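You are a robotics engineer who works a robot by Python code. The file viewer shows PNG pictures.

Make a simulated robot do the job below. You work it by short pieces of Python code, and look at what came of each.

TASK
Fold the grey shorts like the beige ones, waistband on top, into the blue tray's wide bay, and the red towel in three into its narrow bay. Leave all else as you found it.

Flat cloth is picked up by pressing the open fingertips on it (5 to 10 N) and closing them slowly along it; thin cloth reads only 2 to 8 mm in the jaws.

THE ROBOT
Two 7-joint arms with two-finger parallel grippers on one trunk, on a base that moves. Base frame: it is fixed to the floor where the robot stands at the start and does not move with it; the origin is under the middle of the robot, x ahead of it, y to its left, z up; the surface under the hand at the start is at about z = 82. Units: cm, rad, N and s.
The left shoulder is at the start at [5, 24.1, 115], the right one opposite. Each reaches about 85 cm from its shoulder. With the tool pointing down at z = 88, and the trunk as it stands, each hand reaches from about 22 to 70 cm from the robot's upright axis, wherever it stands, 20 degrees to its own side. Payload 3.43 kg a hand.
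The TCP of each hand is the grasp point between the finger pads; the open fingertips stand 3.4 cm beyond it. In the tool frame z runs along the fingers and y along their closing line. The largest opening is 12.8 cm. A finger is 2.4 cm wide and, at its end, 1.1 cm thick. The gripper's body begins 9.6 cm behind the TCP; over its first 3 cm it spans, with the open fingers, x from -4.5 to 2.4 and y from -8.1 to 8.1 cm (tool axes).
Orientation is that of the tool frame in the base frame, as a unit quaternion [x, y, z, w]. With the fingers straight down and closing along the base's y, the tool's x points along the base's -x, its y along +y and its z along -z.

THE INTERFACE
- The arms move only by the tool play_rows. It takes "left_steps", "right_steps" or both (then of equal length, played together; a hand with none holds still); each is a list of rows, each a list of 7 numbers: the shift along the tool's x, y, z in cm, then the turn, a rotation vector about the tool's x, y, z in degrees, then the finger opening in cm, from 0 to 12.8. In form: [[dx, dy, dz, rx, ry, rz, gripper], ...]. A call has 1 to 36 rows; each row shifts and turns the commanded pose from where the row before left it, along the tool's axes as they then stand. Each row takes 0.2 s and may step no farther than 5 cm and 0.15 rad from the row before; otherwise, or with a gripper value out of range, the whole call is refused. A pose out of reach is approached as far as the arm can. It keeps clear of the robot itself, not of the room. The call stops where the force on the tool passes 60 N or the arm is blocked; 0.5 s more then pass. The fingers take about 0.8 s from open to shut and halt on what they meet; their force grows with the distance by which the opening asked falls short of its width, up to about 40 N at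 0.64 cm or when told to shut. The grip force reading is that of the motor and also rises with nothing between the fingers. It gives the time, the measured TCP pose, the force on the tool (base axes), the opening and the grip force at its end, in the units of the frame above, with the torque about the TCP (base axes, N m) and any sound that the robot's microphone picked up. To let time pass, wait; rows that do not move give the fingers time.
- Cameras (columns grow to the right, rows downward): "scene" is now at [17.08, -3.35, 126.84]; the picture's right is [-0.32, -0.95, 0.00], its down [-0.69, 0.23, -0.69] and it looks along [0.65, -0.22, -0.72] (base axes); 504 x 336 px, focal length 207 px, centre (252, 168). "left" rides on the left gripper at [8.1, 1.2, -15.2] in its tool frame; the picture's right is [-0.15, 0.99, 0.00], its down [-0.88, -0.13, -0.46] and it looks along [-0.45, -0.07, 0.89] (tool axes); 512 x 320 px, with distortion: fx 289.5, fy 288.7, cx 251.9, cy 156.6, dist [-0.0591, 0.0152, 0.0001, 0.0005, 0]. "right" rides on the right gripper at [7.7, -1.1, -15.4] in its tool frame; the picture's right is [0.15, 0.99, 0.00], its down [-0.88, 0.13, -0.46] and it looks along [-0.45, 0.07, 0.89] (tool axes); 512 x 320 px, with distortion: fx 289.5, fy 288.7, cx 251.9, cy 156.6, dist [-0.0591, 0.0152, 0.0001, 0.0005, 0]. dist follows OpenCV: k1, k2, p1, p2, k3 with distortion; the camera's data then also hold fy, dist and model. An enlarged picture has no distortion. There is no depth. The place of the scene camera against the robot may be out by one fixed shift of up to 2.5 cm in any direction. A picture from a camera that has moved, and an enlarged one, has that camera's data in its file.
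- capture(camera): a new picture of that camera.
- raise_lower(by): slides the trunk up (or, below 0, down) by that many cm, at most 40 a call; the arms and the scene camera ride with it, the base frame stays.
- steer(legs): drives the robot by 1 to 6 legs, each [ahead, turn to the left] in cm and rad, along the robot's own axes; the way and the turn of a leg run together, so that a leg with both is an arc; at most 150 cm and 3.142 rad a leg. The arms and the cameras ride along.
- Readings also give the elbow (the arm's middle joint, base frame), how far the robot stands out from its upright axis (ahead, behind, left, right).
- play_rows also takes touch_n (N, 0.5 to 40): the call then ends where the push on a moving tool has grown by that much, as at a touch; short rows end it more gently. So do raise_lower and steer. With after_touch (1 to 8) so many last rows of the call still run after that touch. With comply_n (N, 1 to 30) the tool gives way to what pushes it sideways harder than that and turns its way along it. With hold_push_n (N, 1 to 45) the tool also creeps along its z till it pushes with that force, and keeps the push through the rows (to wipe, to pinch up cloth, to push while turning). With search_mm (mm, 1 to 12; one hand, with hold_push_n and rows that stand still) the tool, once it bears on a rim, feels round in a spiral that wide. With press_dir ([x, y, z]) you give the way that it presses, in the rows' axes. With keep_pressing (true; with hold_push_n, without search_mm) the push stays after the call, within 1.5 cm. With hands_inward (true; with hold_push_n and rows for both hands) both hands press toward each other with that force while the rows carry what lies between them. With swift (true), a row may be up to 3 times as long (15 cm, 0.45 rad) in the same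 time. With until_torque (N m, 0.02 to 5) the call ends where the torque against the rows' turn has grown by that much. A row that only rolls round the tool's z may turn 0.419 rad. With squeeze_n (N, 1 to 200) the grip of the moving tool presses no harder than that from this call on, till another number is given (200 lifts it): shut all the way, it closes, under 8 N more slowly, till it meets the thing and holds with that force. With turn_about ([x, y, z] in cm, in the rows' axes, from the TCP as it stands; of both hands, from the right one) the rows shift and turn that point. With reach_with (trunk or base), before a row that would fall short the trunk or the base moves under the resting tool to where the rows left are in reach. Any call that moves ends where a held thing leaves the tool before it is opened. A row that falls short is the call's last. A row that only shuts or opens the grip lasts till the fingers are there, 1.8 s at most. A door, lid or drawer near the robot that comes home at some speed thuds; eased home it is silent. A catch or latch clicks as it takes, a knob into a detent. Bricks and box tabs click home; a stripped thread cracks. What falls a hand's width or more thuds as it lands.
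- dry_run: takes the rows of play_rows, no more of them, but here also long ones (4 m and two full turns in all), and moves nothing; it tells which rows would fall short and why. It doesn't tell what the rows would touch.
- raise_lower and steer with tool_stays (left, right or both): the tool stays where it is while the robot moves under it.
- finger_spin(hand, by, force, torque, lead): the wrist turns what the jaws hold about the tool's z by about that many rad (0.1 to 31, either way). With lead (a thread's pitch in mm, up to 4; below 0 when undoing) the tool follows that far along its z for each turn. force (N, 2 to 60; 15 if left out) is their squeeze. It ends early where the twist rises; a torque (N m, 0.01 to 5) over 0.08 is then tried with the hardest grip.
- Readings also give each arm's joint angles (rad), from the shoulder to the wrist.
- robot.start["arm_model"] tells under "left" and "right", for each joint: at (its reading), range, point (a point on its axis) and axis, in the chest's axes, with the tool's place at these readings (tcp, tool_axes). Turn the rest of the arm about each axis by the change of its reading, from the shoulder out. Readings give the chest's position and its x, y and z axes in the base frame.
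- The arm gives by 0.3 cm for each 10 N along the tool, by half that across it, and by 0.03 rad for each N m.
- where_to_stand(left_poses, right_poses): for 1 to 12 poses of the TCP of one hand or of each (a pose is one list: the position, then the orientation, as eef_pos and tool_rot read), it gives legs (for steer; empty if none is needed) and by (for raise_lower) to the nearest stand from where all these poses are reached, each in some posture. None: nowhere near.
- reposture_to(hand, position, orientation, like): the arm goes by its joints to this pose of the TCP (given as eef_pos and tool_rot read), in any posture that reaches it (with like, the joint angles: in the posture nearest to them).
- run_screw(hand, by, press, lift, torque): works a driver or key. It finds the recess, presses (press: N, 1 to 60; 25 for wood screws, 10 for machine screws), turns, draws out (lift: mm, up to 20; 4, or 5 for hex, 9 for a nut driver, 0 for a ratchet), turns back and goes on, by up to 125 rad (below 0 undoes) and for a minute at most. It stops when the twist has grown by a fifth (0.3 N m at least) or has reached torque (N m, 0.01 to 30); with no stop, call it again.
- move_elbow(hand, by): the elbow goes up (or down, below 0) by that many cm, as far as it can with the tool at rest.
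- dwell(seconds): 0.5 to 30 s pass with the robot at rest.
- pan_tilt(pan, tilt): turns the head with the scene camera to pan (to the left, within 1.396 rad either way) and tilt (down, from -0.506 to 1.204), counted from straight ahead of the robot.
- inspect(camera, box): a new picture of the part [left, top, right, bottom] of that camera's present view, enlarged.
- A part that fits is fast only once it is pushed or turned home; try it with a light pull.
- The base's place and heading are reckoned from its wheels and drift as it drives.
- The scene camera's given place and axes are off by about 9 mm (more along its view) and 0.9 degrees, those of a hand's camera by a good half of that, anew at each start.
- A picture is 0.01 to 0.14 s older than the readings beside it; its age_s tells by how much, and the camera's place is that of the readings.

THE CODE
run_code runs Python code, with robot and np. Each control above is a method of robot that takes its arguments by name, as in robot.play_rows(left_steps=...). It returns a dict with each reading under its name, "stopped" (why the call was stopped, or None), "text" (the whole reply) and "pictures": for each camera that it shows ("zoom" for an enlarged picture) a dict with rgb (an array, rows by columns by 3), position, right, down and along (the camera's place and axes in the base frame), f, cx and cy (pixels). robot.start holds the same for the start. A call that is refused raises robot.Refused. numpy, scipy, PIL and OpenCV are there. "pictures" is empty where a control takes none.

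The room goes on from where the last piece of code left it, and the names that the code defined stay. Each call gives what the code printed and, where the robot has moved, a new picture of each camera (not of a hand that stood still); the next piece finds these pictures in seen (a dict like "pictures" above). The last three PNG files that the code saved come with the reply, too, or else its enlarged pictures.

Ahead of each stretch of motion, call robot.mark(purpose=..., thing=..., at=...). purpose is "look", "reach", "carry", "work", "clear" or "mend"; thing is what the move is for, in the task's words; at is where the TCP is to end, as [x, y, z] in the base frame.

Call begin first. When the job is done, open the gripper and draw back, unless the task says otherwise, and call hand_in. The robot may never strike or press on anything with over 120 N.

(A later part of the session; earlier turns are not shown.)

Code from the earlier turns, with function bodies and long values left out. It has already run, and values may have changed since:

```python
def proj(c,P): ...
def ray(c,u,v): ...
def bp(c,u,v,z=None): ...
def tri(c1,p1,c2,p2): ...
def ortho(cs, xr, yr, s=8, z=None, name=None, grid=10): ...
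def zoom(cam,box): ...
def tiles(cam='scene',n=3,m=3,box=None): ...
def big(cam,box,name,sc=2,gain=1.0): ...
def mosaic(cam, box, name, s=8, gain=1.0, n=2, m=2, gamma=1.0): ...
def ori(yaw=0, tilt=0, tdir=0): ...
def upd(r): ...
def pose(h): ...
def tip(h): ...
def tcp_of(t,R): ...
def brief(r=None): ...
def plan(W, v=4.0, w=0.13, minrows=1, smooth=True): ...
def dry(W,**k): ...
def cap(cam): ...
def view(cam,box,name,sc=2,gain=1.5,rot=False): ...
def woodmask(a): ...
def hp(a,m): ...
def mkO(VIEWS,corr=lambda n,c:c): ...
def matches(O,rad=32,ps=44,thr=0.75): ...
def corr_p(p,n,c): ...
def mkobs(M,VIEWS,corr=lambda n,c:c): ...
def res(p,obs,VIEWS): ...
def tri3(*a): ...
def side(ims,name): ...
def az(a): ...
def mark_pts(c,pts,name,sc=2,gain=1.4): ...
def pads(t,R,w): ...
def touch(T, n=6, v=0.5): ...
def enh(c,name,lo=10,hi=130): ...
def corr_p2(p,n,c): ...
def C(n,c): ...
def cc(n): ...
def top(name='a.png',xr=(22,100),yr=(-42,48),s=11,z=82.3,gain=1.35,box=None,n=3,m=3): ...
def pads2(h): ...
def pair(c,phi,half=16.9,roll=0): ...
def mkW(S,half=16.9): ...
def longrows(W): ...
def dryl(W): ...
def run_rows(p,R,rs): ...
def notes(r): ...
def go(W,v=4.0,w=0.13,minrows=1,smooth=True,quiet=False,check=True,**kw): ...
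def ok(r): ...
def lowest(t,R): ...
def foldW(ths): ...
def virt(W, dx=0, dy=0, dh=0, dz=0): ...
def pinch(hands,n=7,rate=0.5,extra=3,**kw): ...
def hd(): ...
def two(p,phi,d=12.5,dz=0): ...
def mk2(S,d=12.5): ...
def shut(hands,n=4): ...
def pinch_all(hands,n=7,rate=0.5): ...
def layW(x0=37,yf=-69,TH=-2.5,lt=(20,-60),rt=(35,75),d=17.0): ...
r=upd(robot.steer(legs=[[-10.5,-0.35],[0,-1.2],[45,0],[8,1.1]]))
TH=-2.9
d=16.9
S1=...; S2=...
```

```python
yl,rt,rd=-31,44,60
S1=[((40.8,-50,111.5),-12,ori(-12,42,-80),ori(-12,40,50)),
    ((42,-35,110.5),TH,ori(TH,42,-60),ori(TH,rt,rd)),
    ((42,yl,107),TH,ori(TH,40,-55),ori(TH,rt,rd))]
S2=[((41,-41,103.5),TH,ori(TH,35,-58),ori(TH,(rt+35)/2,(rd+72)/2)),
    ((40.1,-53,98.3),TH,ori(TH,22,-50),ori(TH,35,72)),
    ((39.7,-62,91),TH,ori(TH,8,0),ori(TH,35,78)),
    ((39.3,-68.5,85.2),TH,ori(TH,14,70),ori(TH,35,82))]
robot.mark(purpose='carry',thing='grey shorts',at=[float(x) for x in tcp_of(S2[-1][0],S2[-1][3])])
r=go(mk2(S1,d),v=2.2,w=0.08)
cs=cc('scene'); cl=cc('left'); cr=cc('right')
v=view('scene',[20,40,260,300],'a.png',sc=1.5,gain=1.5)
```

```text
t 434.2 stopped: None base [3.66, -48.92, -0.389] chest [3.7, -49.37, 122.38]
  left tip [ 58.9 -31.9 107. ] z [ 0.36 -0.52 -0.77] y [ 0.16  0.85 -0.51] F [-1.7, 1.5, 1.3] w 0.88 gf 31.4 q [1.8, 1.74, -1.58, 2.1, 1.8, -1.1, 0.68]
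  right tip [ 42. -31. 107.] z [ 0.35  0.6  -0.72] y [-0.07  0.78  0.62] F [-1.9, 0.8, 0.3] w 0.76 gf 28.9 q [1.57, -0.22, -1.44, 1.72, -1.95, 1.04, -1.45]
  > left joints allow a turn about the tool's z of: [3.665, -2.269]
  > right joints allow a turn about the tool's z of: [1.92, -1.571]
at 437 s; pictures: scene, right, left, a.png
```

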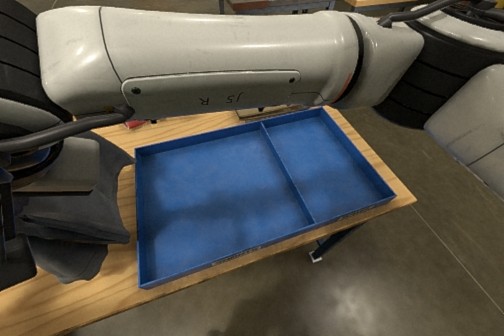

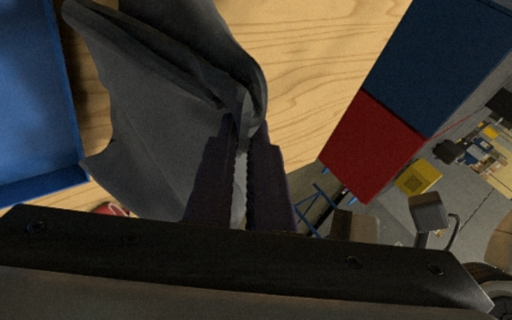

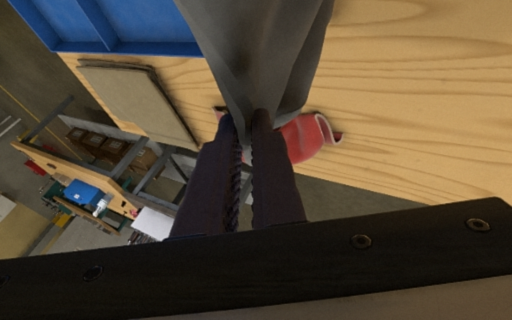

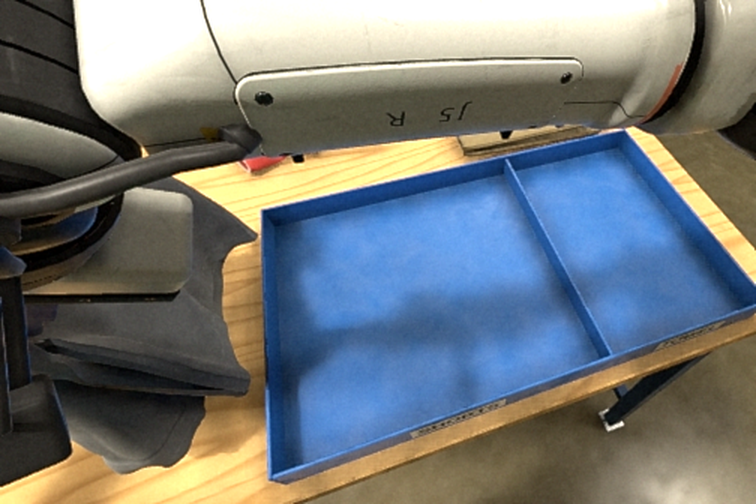

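```python
r=go(mk2(S2[:3],d),v=1.8,w=0.08)
cs=cc('scene'); cl=cc('left'); cr=cc('right')
v=view('scene',[90,80,340,300],'a.png',sc=1.5,gain=1.5)
```

```text
t 442.2 stopped: None base [3.65, -48.91, -0.389] chest [3.7, -49.33, 122.42]
  left tip [ 56.6 -62.9  91.1] z [ 0.15 -0.   -0.99] y [0.05 1.   0.  ] F [-1.0, 0.5, -0.3] w 0.84 gf 30.8 q [1.65, 0.29, -1.83, 1.41, 1.53, -1.33, 1.46]
  right tip [ 39.8 -62.   91. ] z [ 0.12  0.56 -0.82] y [0.02 0.82 0.57] F [-1.3, 0.4, 0.2] w 0.76 gf 28.7 q [1.25, 0.64, -1.5, 1.9, -1.52, 1.02, -2.32]
  > left joints allow a turn about the tool's z of: [4.363, -1.571]
  > right joints allow a turn about the tool's z of: [6.283, -0.524]
at 442 s; pictures: scene, right, left, a.png
```

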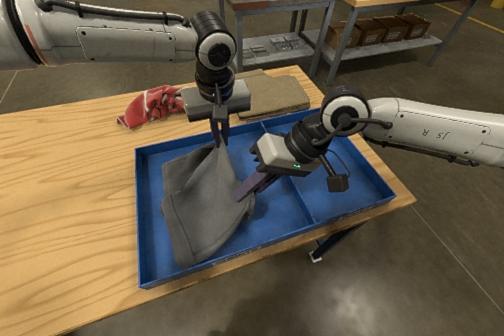

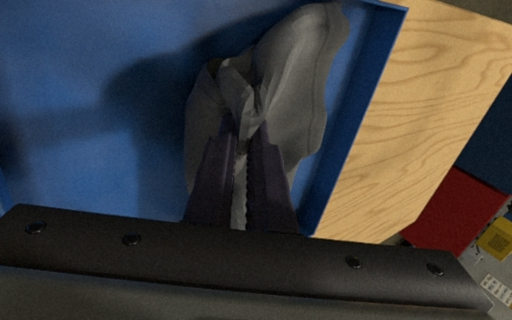

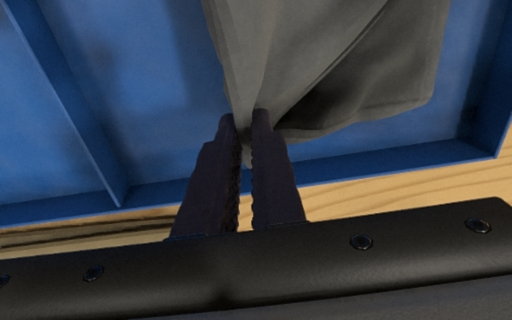

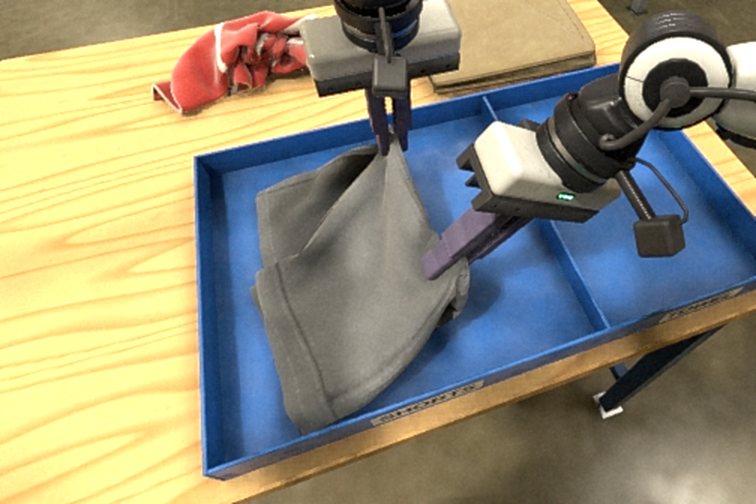

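```python
ts=top('a.png',xr=(25,72),yr=(-82,-35),z=83.2,s=17,gain=1.7)
v=view('left',[150,0,512,200],'b.png',sc=1.5,gain=1.8)
v=view('right',[130,0,420,240],'c.png',sc=1.5,gain=1.8)
```

```text
at 442 s; pictures: a.png, b.png, c.png
```

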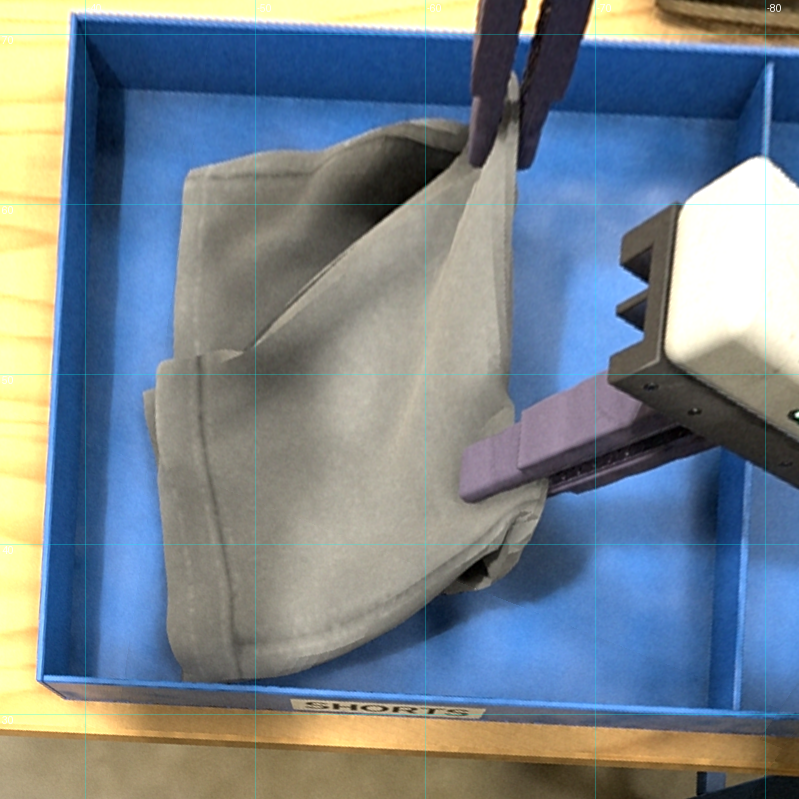

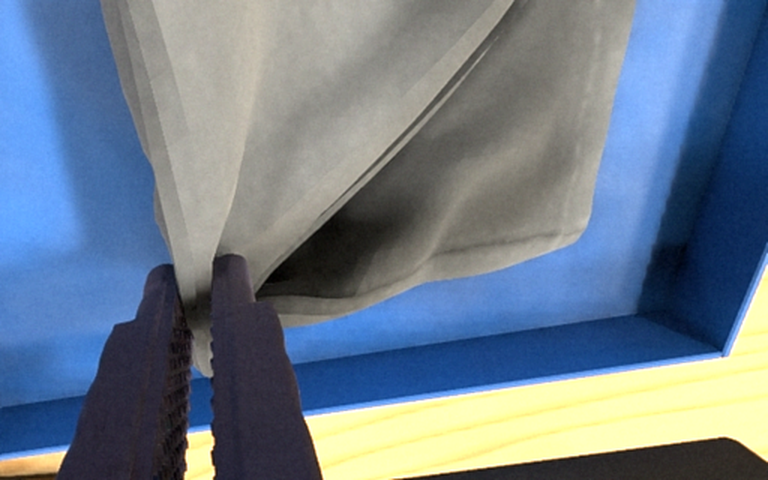

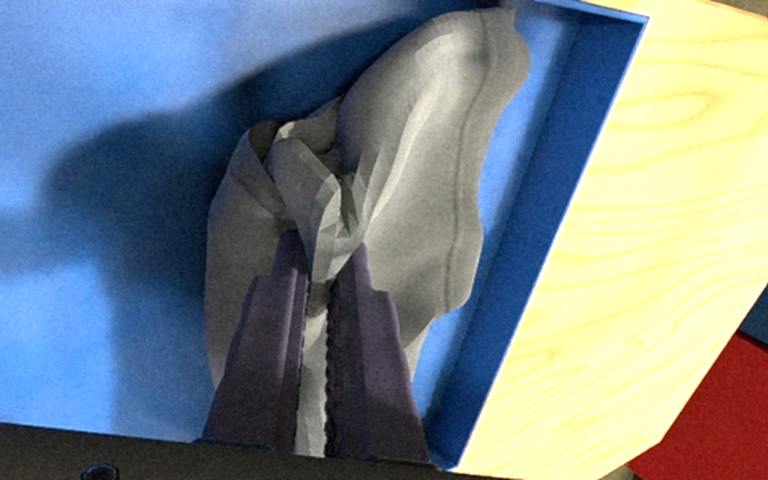

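```python
S3=[((40.0,-67.5,87.2),TH,ori(TH,10,55),ori(TH,36,82)),
    ((40.0,-70.3,84.8),TH,ori(TH,16,75),ori(TH,38,84))]
W=mk2(S3,17.3); dry(W)
r=go(W,v=1.2,w=0.06)
ts=top('a.png',xr=(25,72),yr=(-82,-35),z=83.2,s=17,gain=1.7)
v=view('left',[100,0,420,220],'b.png',sc=1.5,gain=1.8)
v=view('right',[130,0,420,240],'c.png',sc=1.5,gain=1.8)
```

```text
3 rows: left hand would fall short: row 3 (row 3: the arm is stretched; short by 2.1 cm and 0.07 rad; no clear posture reaches the last pose from here; it does with the base 10.0 cm ahead and 0.0 to the left; it does with the tool turned by [-0.524, 0.035, -0.035] rad about the base axes; with reach_with the robot looks for a place from which the rows are in reach)
NOT RUN (rows 0..):  left hand would fall short: row 8, 9 (row 8: the arm would meet the robot's body; short by 0.9 cm and 0.035 rad; no clear posture reaches the last pose from here; it does with the base 10.0 cm ahead and 0.0 to the left; it does with the tool turned by [-0.524, 0.035, -0.035] rad about the base axes; with reach_with the robot looks for a place from which the rows are in reach)
at 442 s; pictures: scene, a.png, b.png, c.png
```

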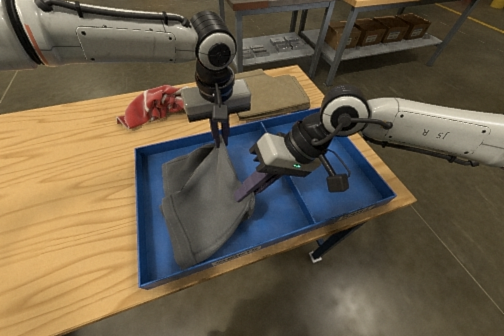

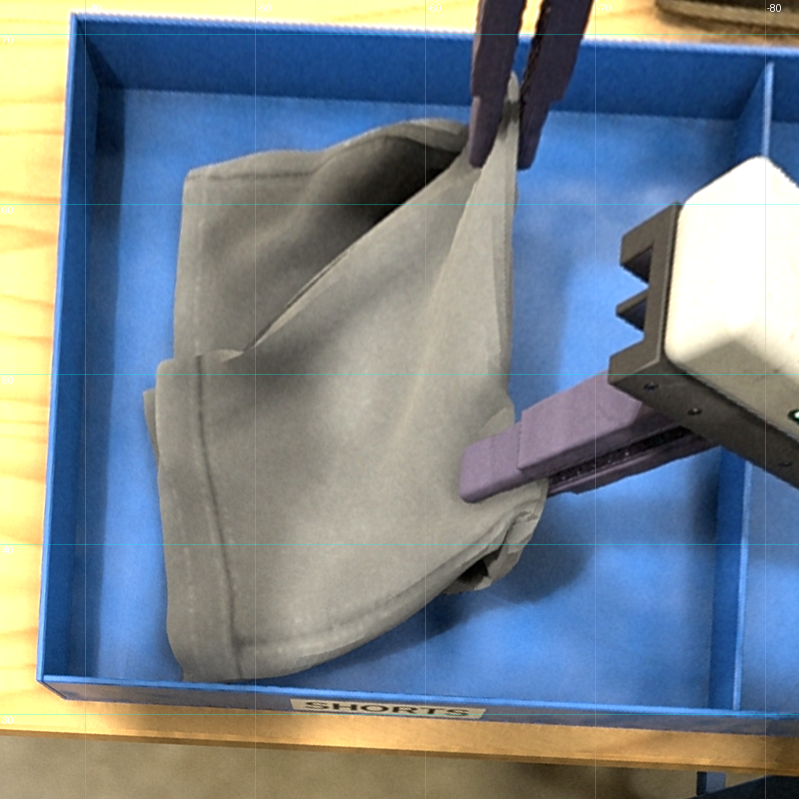

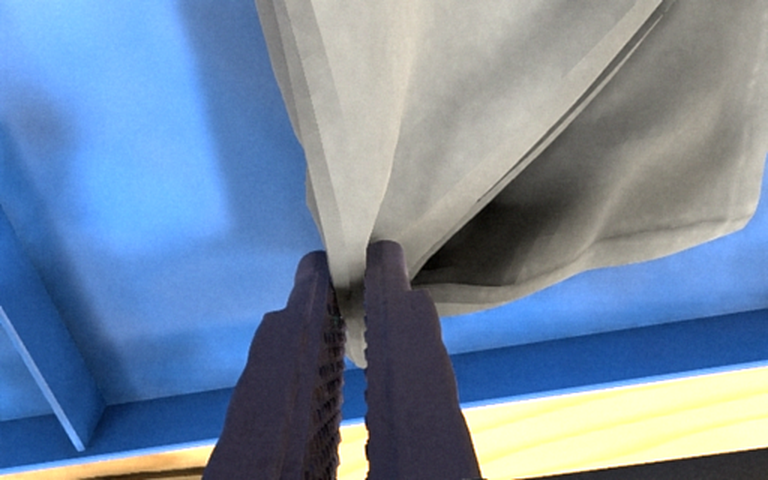

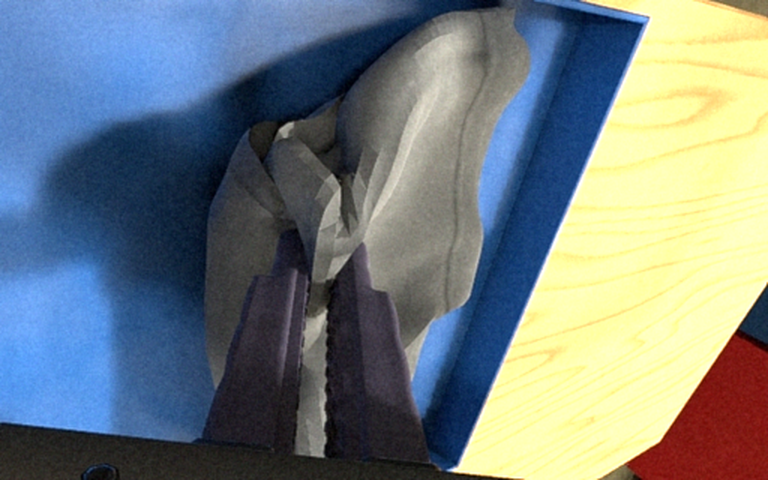

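```python
for lt in [(12,60),(10,40),(14,30),(10,10),(16,15)]:
  for yf in (-70,-69):
    S3=[((40.0,yf+2.8,87.2),TH,ori(TH,10,lt[1]*.6),ori(TH,36,82)),
        ((40.0,yf,84.8),TH,ori(TH,*lt),ori(TH,38,84))]
    W=mk2(S3,17.3); rows=plan(W,v=1.2,w=0.06)
    print(lt,yf,robot.dry_run(**rows)['text'][:110])
```

```text
(12, 60) -70 left hand would fall short: row 9 (row 9: the arm would meet the robot's body; short by 0.3 cm and 0.0 rad; th
(12, 60) -69 every row is in reach
(10, 40) -70 every row is in reach
(10, 40) -69 every row is in reach
(14, 30) -70 every row is in reach
(14, 30) -69 every row is in reach
(10, 10) -70 every row is in reach
(10, 10) -69 every row is in reach
(16, 15) -70 every row is in reach
(16, 15) -69 every row is in reach
at 442 s; pictures: scene
```

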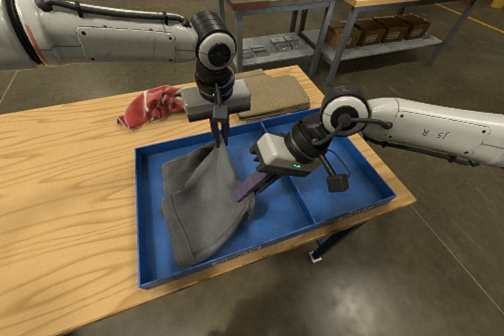

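```python
yf=-69.7
S3=[((40.0,yf+2.8,87.2),TH,ori(TH,11,20),ori(TH,36,82)),
    ((40.0,yf,84.8),TH,ori(TH,14,30),ori(TH,38,84))]
W=mk2(S3,17.3)
r=go(W,v=1.2,w=0.06)
ts=top('a.png',xr=(25,72),yr=(-82,-35),z=83.2,s=17,gain=1.7)
v=view('left',[100,0,420,220],'b.png',sc=1.5,gain=1.8)
v=view('right',[130,0,420,240],'c.png',sc=1.5,gain=1.8)
```

```text
t 444.5 stopped: None base [3.66, -48.92, -0.389] chest [3.67, -49.33, 122.42]
  left tip [ 57.3 -70.5  84.8] z [ 0.2   0.12 -0.97] y [0.04 0.99 0.13] F [-2.5, 2.8, 1.8] w 0.88 gf 31.2 q [1.48, -0.14, -1.88, 0.8, 1.48, -1.37, 1.33]
  right tip [ 40.  -69.7  84.9] z [ 0.07  0.62 -0.78] y [0.03 0.78 0.62] F [-0.3, -0.4, 2.0] w 0.8 gf 29.3 q [1.11, 0.74, -1.45, 1.66, -1.32, 1.05, -2.77]
  > left joints allow a turn about the tool's z of: [4.189, -1.571]
  > right joints allow a turn about the tool's z of: [6.283, -0.175]
at 444 s; pictures: scene, right, left, a.png, b.png, c.png
```

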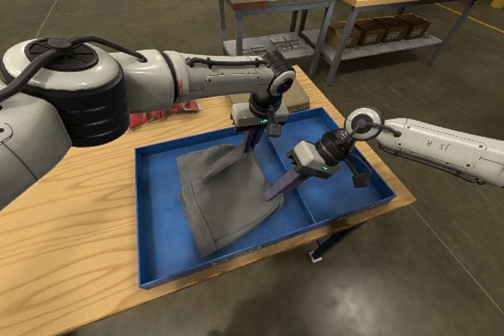

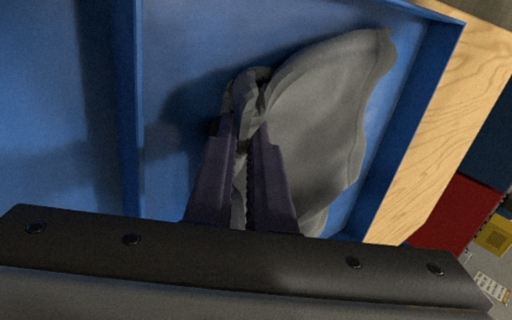

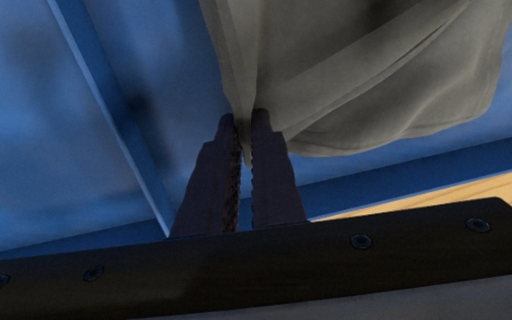

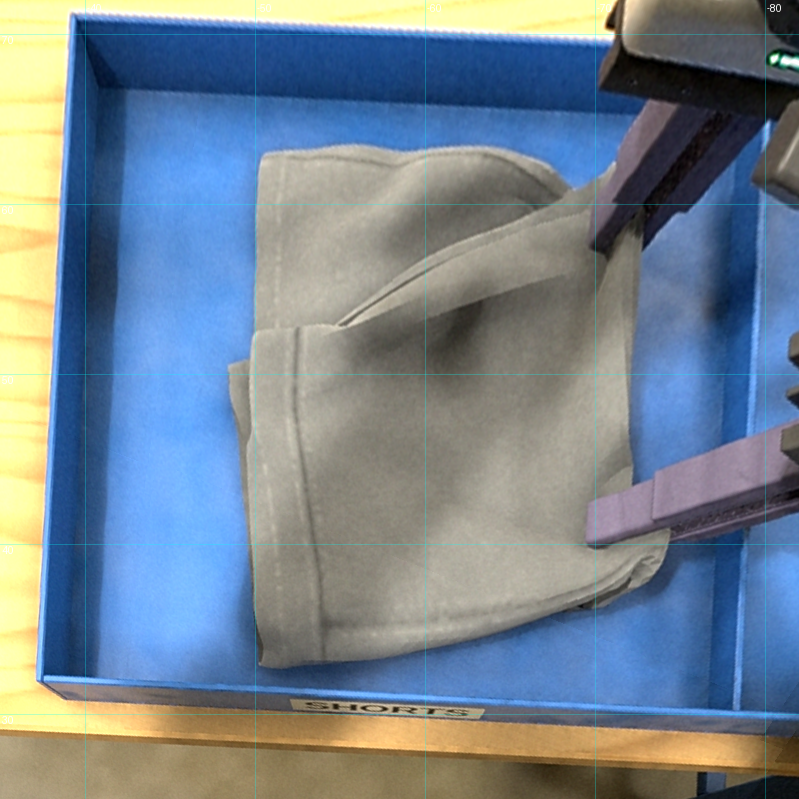

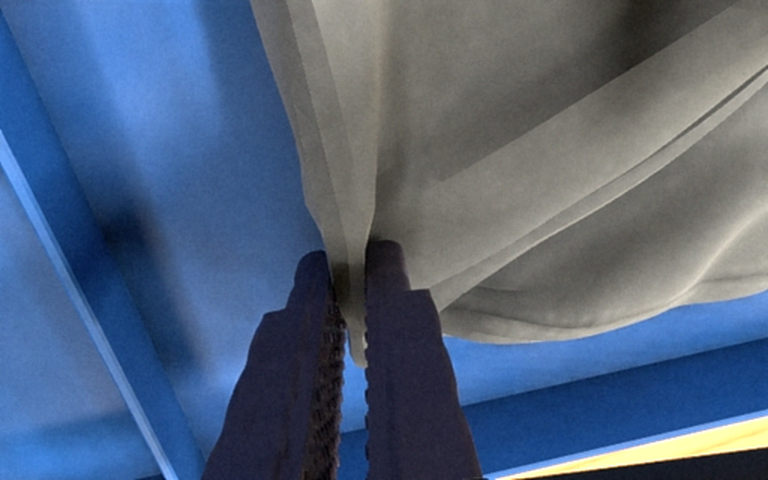

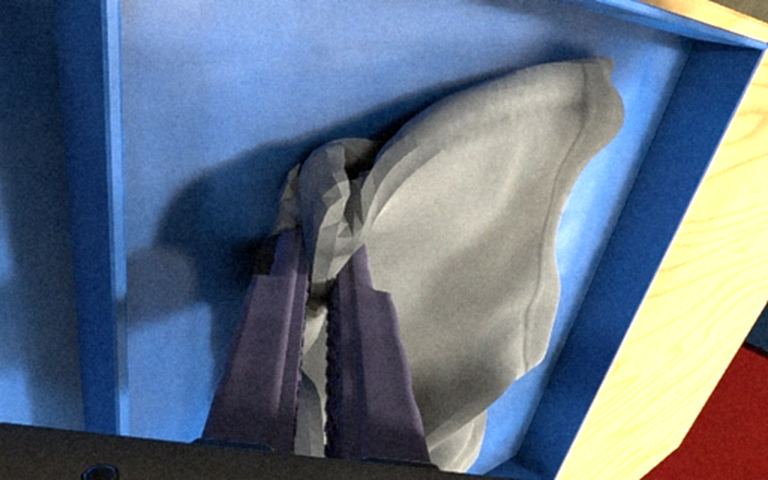

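```python
W={'left':[((57.3,-70.9,84.8),ori(TH,14,22),2.4),((57.1,-73.6,84.8),ori(TH,15,-5),2.4),((56.5,-73.8,87),ori(TH,16,-15),2.4),((54,-72,94),ori(TH,22,-35),2.4)],
   'right':[((40,-69.9,84.9),ori(TH-3,34,84),2.4),((39.9,-72.6,84.9),ori(TH-8,24,82),2.4),((39.9,-73.2,87),ori(TH-10,24,80),2.4),((38,-75,95),ori(TH-18,25,70),2.4)]}
rows=plan(W,v=[0.15,0.7,1.5,3],w=0.08); print(len(rows['left_steps']),robot.dry_run(**rows)['text'])
robot.mark(purpose='clear',thing='grey shorts',at=[float(x) for x in tcp_of(*W['right'][-1][:2])])
r=go(W,v=[0.15,0.7,1.5,3],w=0.08)
ts=top('a.png',xr=(25,72),yr=(-82,-35),z=83.2,s=17,gain=1.7)
v=view('left',[60,0,460,220],'b.png',sc=1.5,gain=1.8)
v=view('right',[130,0,480,240],'c.png',sc=1.5,gain=1.8)
```

```text
11 every row is in reach
t 447.3 stopped: None base [3.66, -48.92, -0.389] chest [3.71, -49.38, 122.38]
  left tip [ 54.1 -72.1  94. ] z [ 0.31 -0.22 -0.93] y [ 0.08  0.98 -0.2 ] F [-1.7, 0.2, 1.2] w 2.4 gf 0.1 q [1.7, 0.18, -1.84, 1.52, 1.34, -1.17, 1.76]
  right tip [ 38.  -75.   94.9] z [ 0.14  0.39 -0.91] y [0.32 0.85 0.42] F [0.0, -0.9, -0.3] w 2.4 gf 0.1 q [1.41, 0.9, -1.47, 1.97, -1.44, 1.22, -2.15]
  > left joints allow a turn about the tool's z of: [4.712, -1.222]
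  > right joints allow a turn about the tool's z of: [5.236, -0.873]
at 447 s; pictures: scene, right, left, a.png, b.png, c.png
```

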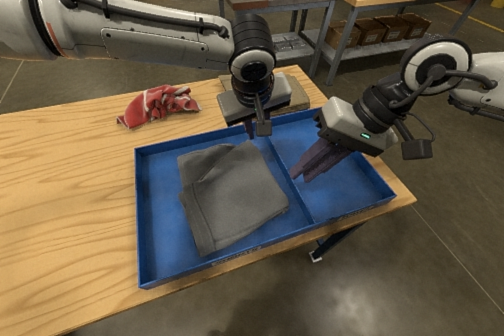

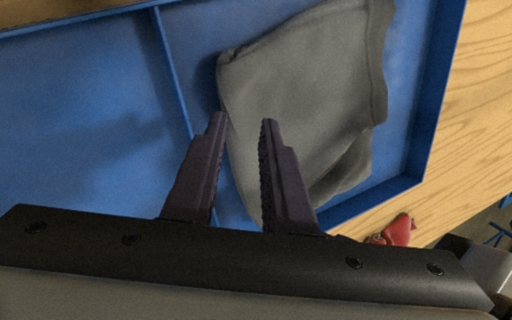

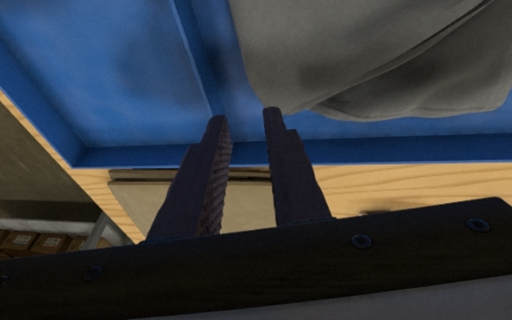

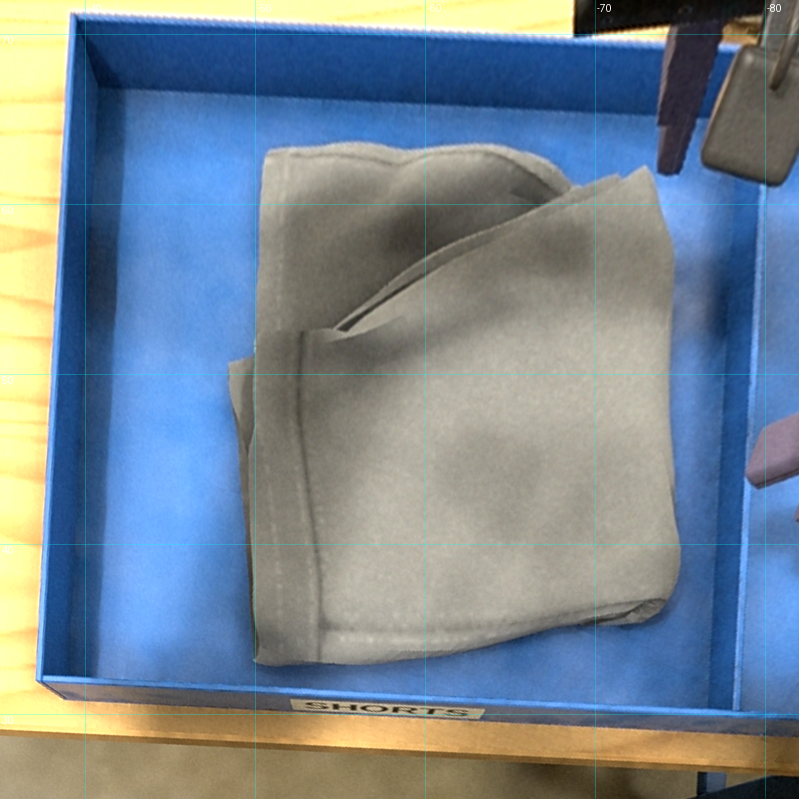

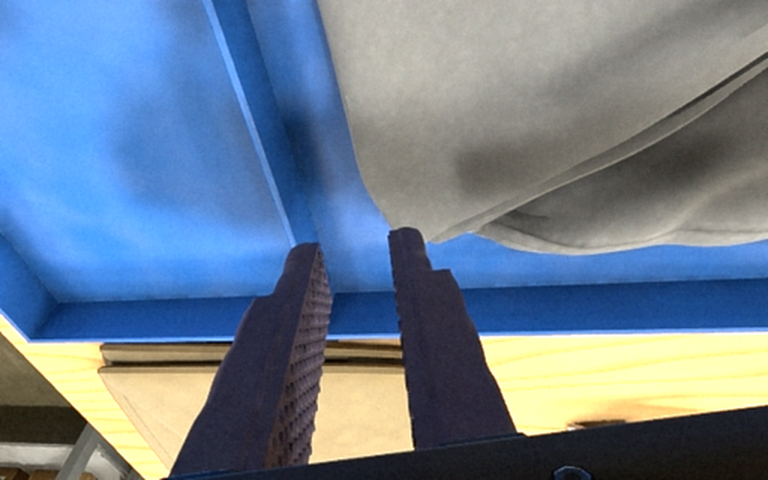

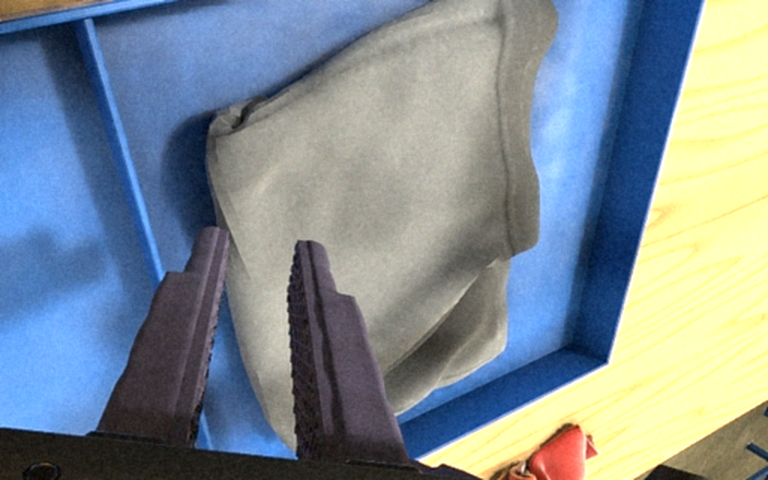

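```python
a=view('scene',[165,125,275,200],'a.png',sc=1.6,gain=1.9)
b=view('left',[260,0,512,140],'b.png',sc=1.6,gain=2.2)
c_=view('right',[270,90,400,225],'c.png',sc=1.6,gain=2.2)
```

```text
at 447 s; pictures: a.png, b.png, c.png
```

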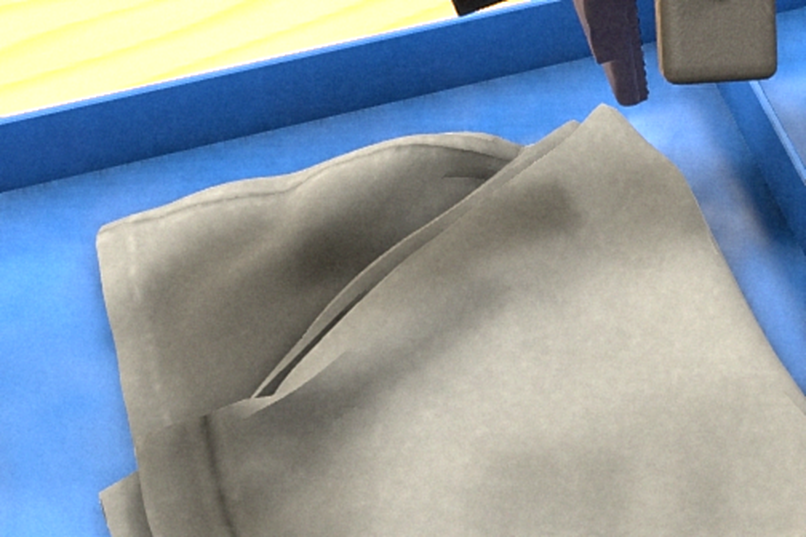

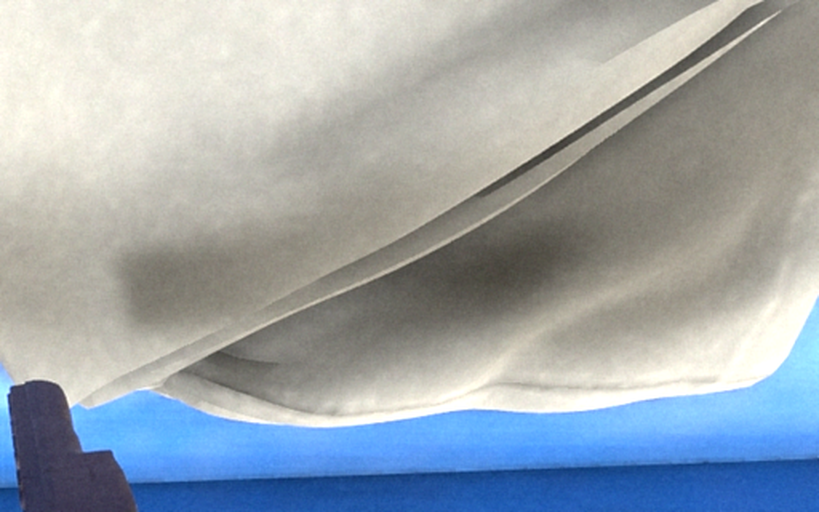

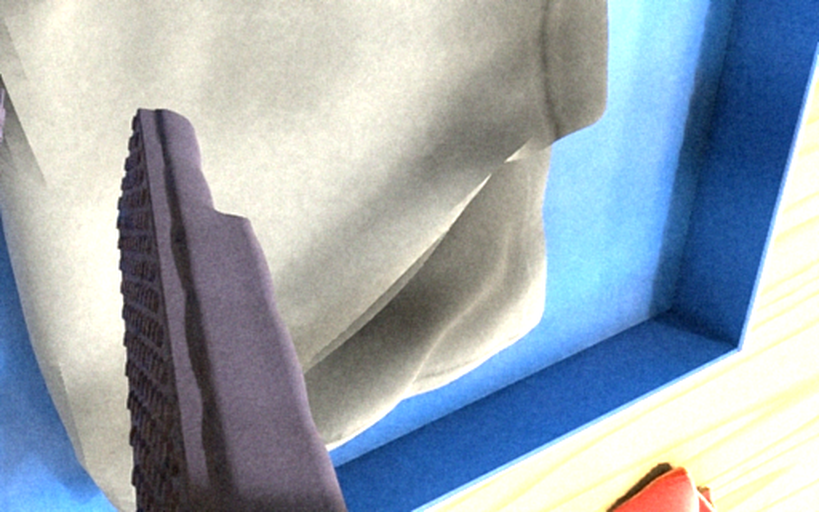

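```python
A=C('scene',a);B=C('left',b);Cc=C('right',c_)
print('fold corner',tri3((A,(602,104)),(B,(75,405))))
print('corner2',tri3((A,(575,121)),(B,(88,408))))
print('hem far',tri3((A,(98,232)),(B,(755,383)),(Cc,(540,320))))
print('mark',tri3((A,(445,178)),(B,(278,364))))
print('waist corner',tri3((A,(137,432)),(Cc,(605,118))))
print('dip',tri3((A,(290,178)),(B,(480,407)),(Cc,(405,396))))
print('bulge',tri3((A,(405,135)),(B,(325,426))))
print('edge',tri3((A,(352,352)),(B,(590,68))), tri3((A,(345,315)),(B,(480,196))))
```

```text
fold corner (array([ 54.3, -69.7,  92.3]), [0.02, 0.02])
corner2 (array([ 59.3, -70.5,  86. ]), [0.03, 0.03])
hem far (array([ 62.5, -50.7,  83.6]), [0.07, 0.33, 0.33])
mark (array([ 59.4, -64.7,  84.7]), [0.02, 0.02])
waist corner (array([ 50.7, -50.6,  86. ]), [0.14, 0.14])
dip (array([ 62. , -58.7,  84.3]), [0.04, 0.09, 0.09])
bulge (array([ 60.4, -63.5,  86.6]), [0.05, 0.05])
edge (array([ 51.2, -58.6,  86.3]), [0.05, 0.05]) (array([ 56.1, -59.1,  82. ]), [0.09, 0.09])
at 447 s; pictures: none, as the robot has not moved
```

```python
a=view('scene',[110,75,210,141],'a.png',sc=2,gain=1.3)
b=view('scene',[110,92,160,135],'b.png',sc=2,gain=1.3)
c_=view('scene',[155,78,210,122],'c.png',sc=2,gain=1.3)
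TW1=C('scene',a)
```

```text
at 447 s; pictures: a.png, b.png, c.png
```

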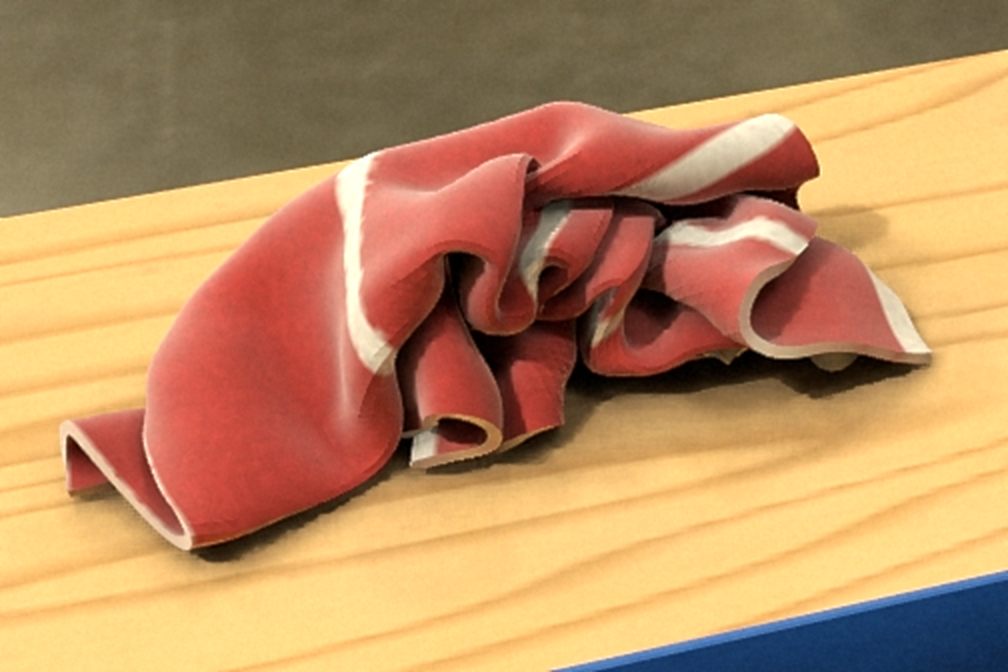

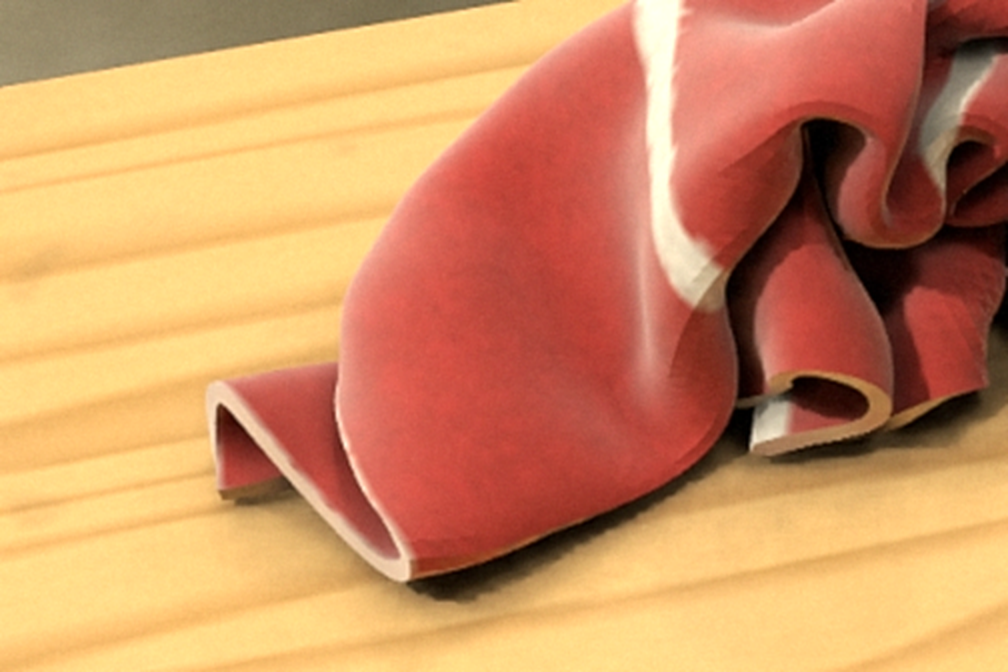

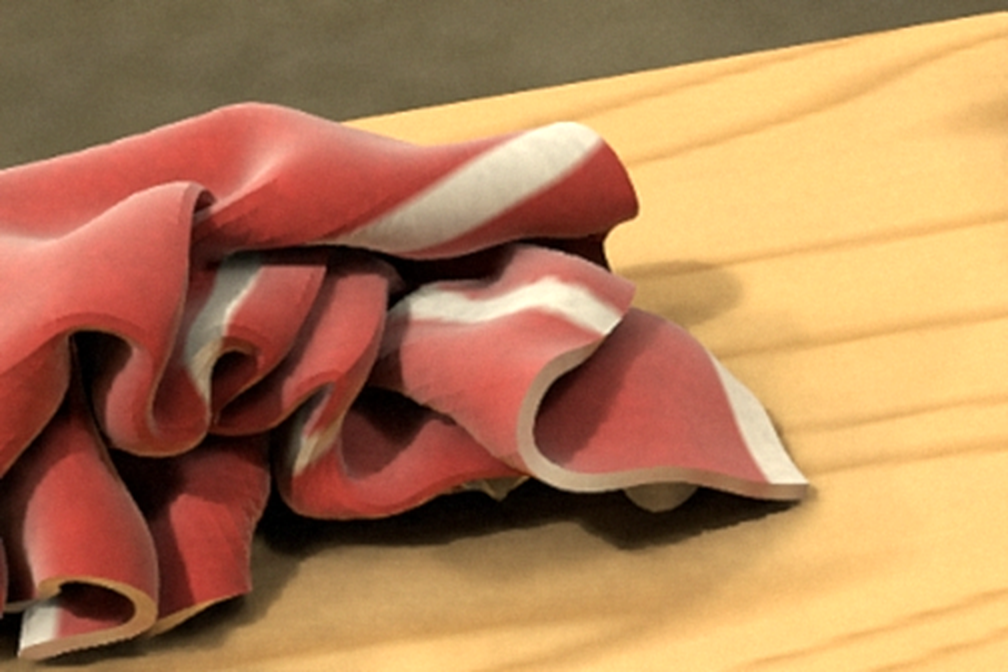

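```python
Bq=C('scene',b)
for n,px,z in [('A tip',(222,497),82.2),('ridge',(215,385),85),('U',(405,578),82.5),('bulge edge',(338,400),86),('W',(752,452),82.3)]:
    print(n,bp(Bq,*px,z).round(1))
print('R',bp(TW1,930,358,83.2).round(1))
RA=ori(-93,26,-5)
W={'left':[((62,-58,100),ori(-35,25,-25),3.2),((80,-35,96),RA,4.0)]}
dry(W)
dryl({'left':W['left']+[((86,-37,83),RA,4)]})
```

```text
A tip [ 85.8 -34.2  82.2]
ridge [ 85.8 -35.4  85. ]
U [ 81.4 -37.8  82.5]
bulge edge [ 83.  -38.1  86. ]
W [ 83.2 -45.   82.3]
R [ 81.4 -62.9  83.2]
13 rows: every row is in reach
every row is in reach
at 447 s; pictures: scene
```

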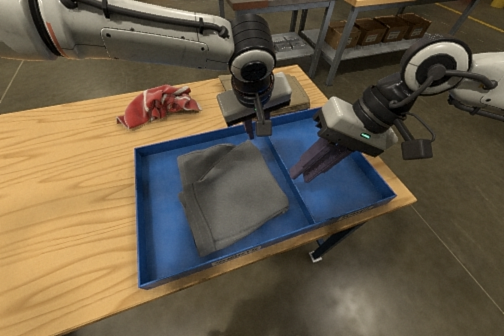

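```python
robot.mark(purpose='reach',thing='red towel',at=[float(x) for x in tcp_of((86,-36,83),RA)])
r=go({'left':[((62,-58,100),ori(-35,25,-25),3.2),((81,-35,94),RA,4.0)]},v=4,w=0.13)
cl=cc('left')
b=view('left',[130,20,400,190],'b.png',sc=2,gain=1.4); TL1=C('left',b)
a=view('scene',[110,92,160,135],'a.png',sc=2,gain=1.3); TS1=C('scene',a)
```

```text
t 450.4 stopped: None base [3.66, -48.91, -0.389] chest [3.67, -49.35, 122.41]
  left tip [ 80.8 -34.8  94.1] z [ 0.43 -0.03 -0.9 ] y [ 0.9  -0.04  0.43] F [-1.6, 1.4, 1.4] w 3.96 gf 0.0 q [1.76, 0.86, -2.03, 1.24, 1.48, -0.97, -0.77]
  right tip [ 37.9 -74.9  94.9] z [ 0.14  0.39 -0.91] y [0.32 0.85 0.42] F [-2.8, 1.0, -1.1] w 2.4 gf 0.1 q [1.41, 0.9, -1.47, 1.97, -1.44, 1.22, -2.15]
  > left joints allow a turn about the tool's z of: [2.094, -3.665]
at 450 s; pictures: scene, left, b.png, a.png
```

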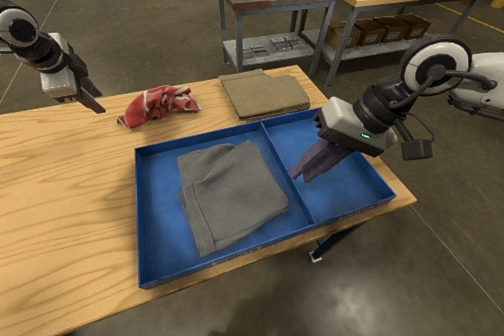

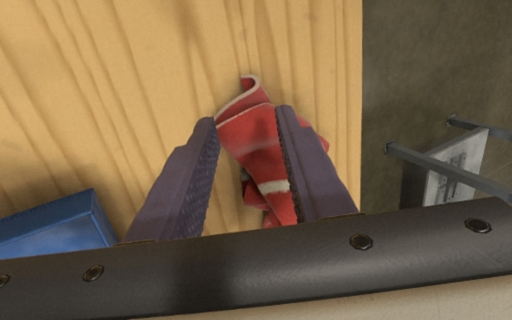

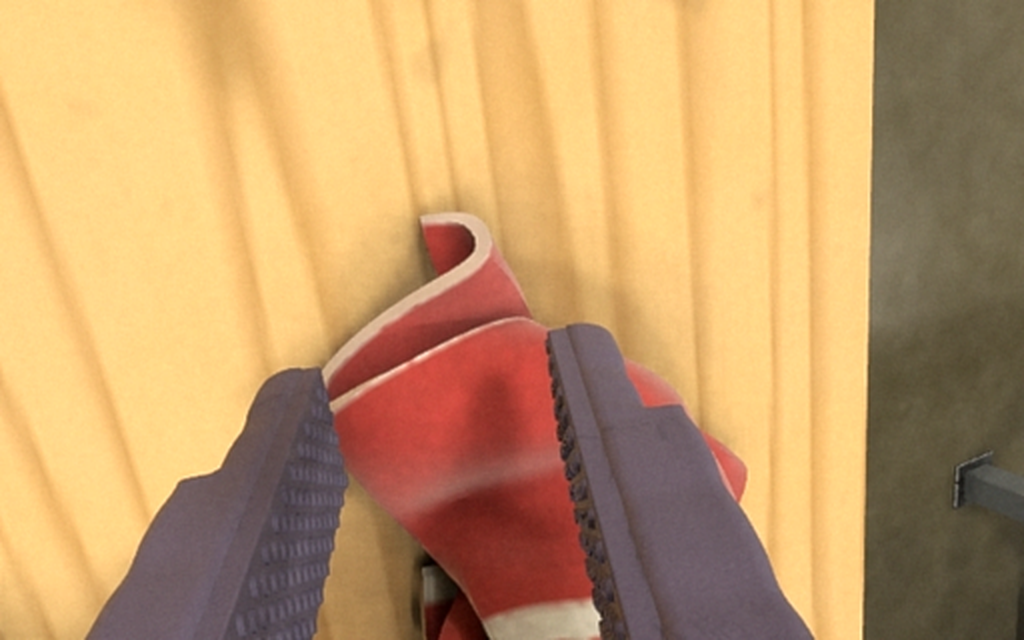

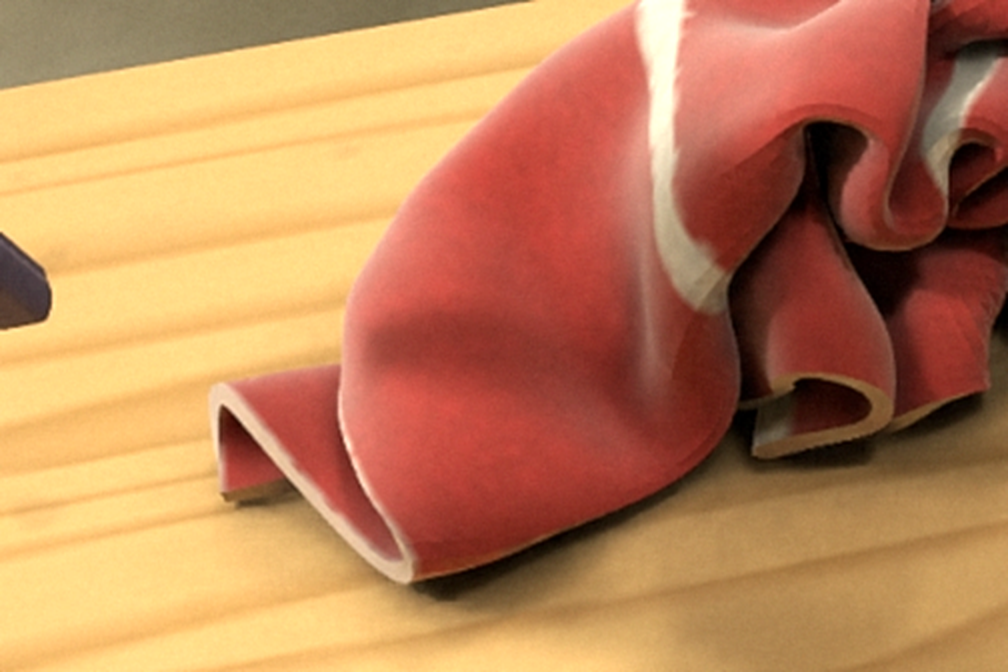

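```python
print('tip',tri3((TS1,(222,497)),(TL1,(421,220))))
def epi(c1,p1,c2,pts):
    return [(p,)+tuple(tri3((c1,p1),(c2,p))) for p in pts]
for e in epi(TS1,(213,392),TL1,[(470,218),(483,240),(475,262),(455,278),(430,292)]): print('ridge',e)
for e in epi(TS1,(300,478),TL1,[(430,292),(400,308),(370,330)]): print('slope',e)
for e in epi(TS1,(403,578),TL1,[(330,370),(322,385),(326,405)]): print('U',e)
for e in epi(TS1,(342,400),TL1,[(420,355),(470,332),(510,319)]): print('bulge',e)
for e in epi(TS1,(335,366),TL1,[(505,265),(520,295),(528,315)]): print('ridge in',e)
```

```text
tip (array([ 86.1, -34.1,  82.1]), [0.02, 0.02])
ridge ((470, 218), array([ 87.2, -34.4,  83.6]), [0.42, 0.42])
ridge ((483, 240), array([ 87.1, -34.7,  83.9]), [0.09, 0.09])
ridge ((475, 262), array([ 86.4, -35. ,  84.5]), [0.01, 0.01])
ridge ((455, 278), array([ 85.6, -35.2,  85. ]), [0.1, 0.1])
ridge ((430, 292), array([ 84.7, -35.3,  85.5]), [0.26, 0.26])
slope ((430, 292), array([ 85.6, -35.9,  82.6]), [0.09, 0.09])
slope ((400, 308), array([ 84.5, -36.1,  83.2]), [0.12, 0.12])
slope ((370, 330), array([ 83.3, -36.3,  84. ]), [0.27, 0.27])
U ((330, 370), array([ 82.3, -37.5,  81.8]), [0.02, 0.02])
U ((322, 385), array([ 81.8, -37.7,  82.3]), [0.01, 0.01])
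U ((326, 405), array([ 81.5, -37.9,  82.7]), [0.23, 0.23])
bulge ((420, 355), array([ 84.5, -37.4,  84.6]), [0.45, 0.45])
bulge ((470, 332), array([ 86.2, -37.2,  83.7]), [0.06, 0.06])
bulge ((510, 319), array([ 87.6, -37.2,  83. ]), [0.32, 0.32])
ridge in ((505, 265), array([ 88.6, -36.4,  82.4]), [0.51, 0.51])
ridge in ((520, 295), array([ 88.3, -36.9,  83. ]), [0.07, 0.07])
ridge in ((528, 315), array([ 88. , -37.2,  83.5]), [0.2, 0.2])
at 450 s; pictures: none, as the robot has not moved
```

```python
r=go({'left':[((85.2,-34.8,87.5),RA,3.8),((86.1,-34.9,85.0),RA,3.8)]},v=2.0,quiet=True)
if ok(r): r=touch({'left':(86.3,-34.9,83.3)},n=5,v=0.4)
b=view('left',[160,40,340,160],'b.png',sc=1.6,gain=1.4)
a=view('scene',[100,92,150,135],'a.png',sc=1.6,gain=1.3)
```

```text
t 453.5 stopped: None base [3.66, -48.91, -0.389] chest [3.66, -49.35, 122.41]
  left tip [ 86.3 -34.9  83.4] z [ 0.44 -0.04 -0.9 ] y [ 0.9  -0.05  0.44] F [-0.6, 0.9, 3.7] w 3.96 gf 0.1 q [1.41, 0.6, -1.89, 0.65, 1.62, -0.79, -1.09]
  right tip [ 37.9 -74.9  94.9] z [ 0.14  0.39 -0.91] y [0.32 0.85 0.42] F [-3.3, 1.2, -1.5] w 2.4 gf 0.1 q [1.41, 0.9, -1.47, 1.97, -1.44, 1.22, -2.15]
  > left joints allow a turn about the tool's z of: [1.92, -4.014]
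at 453 s; pictures: scene, left, b.png, a.png
```

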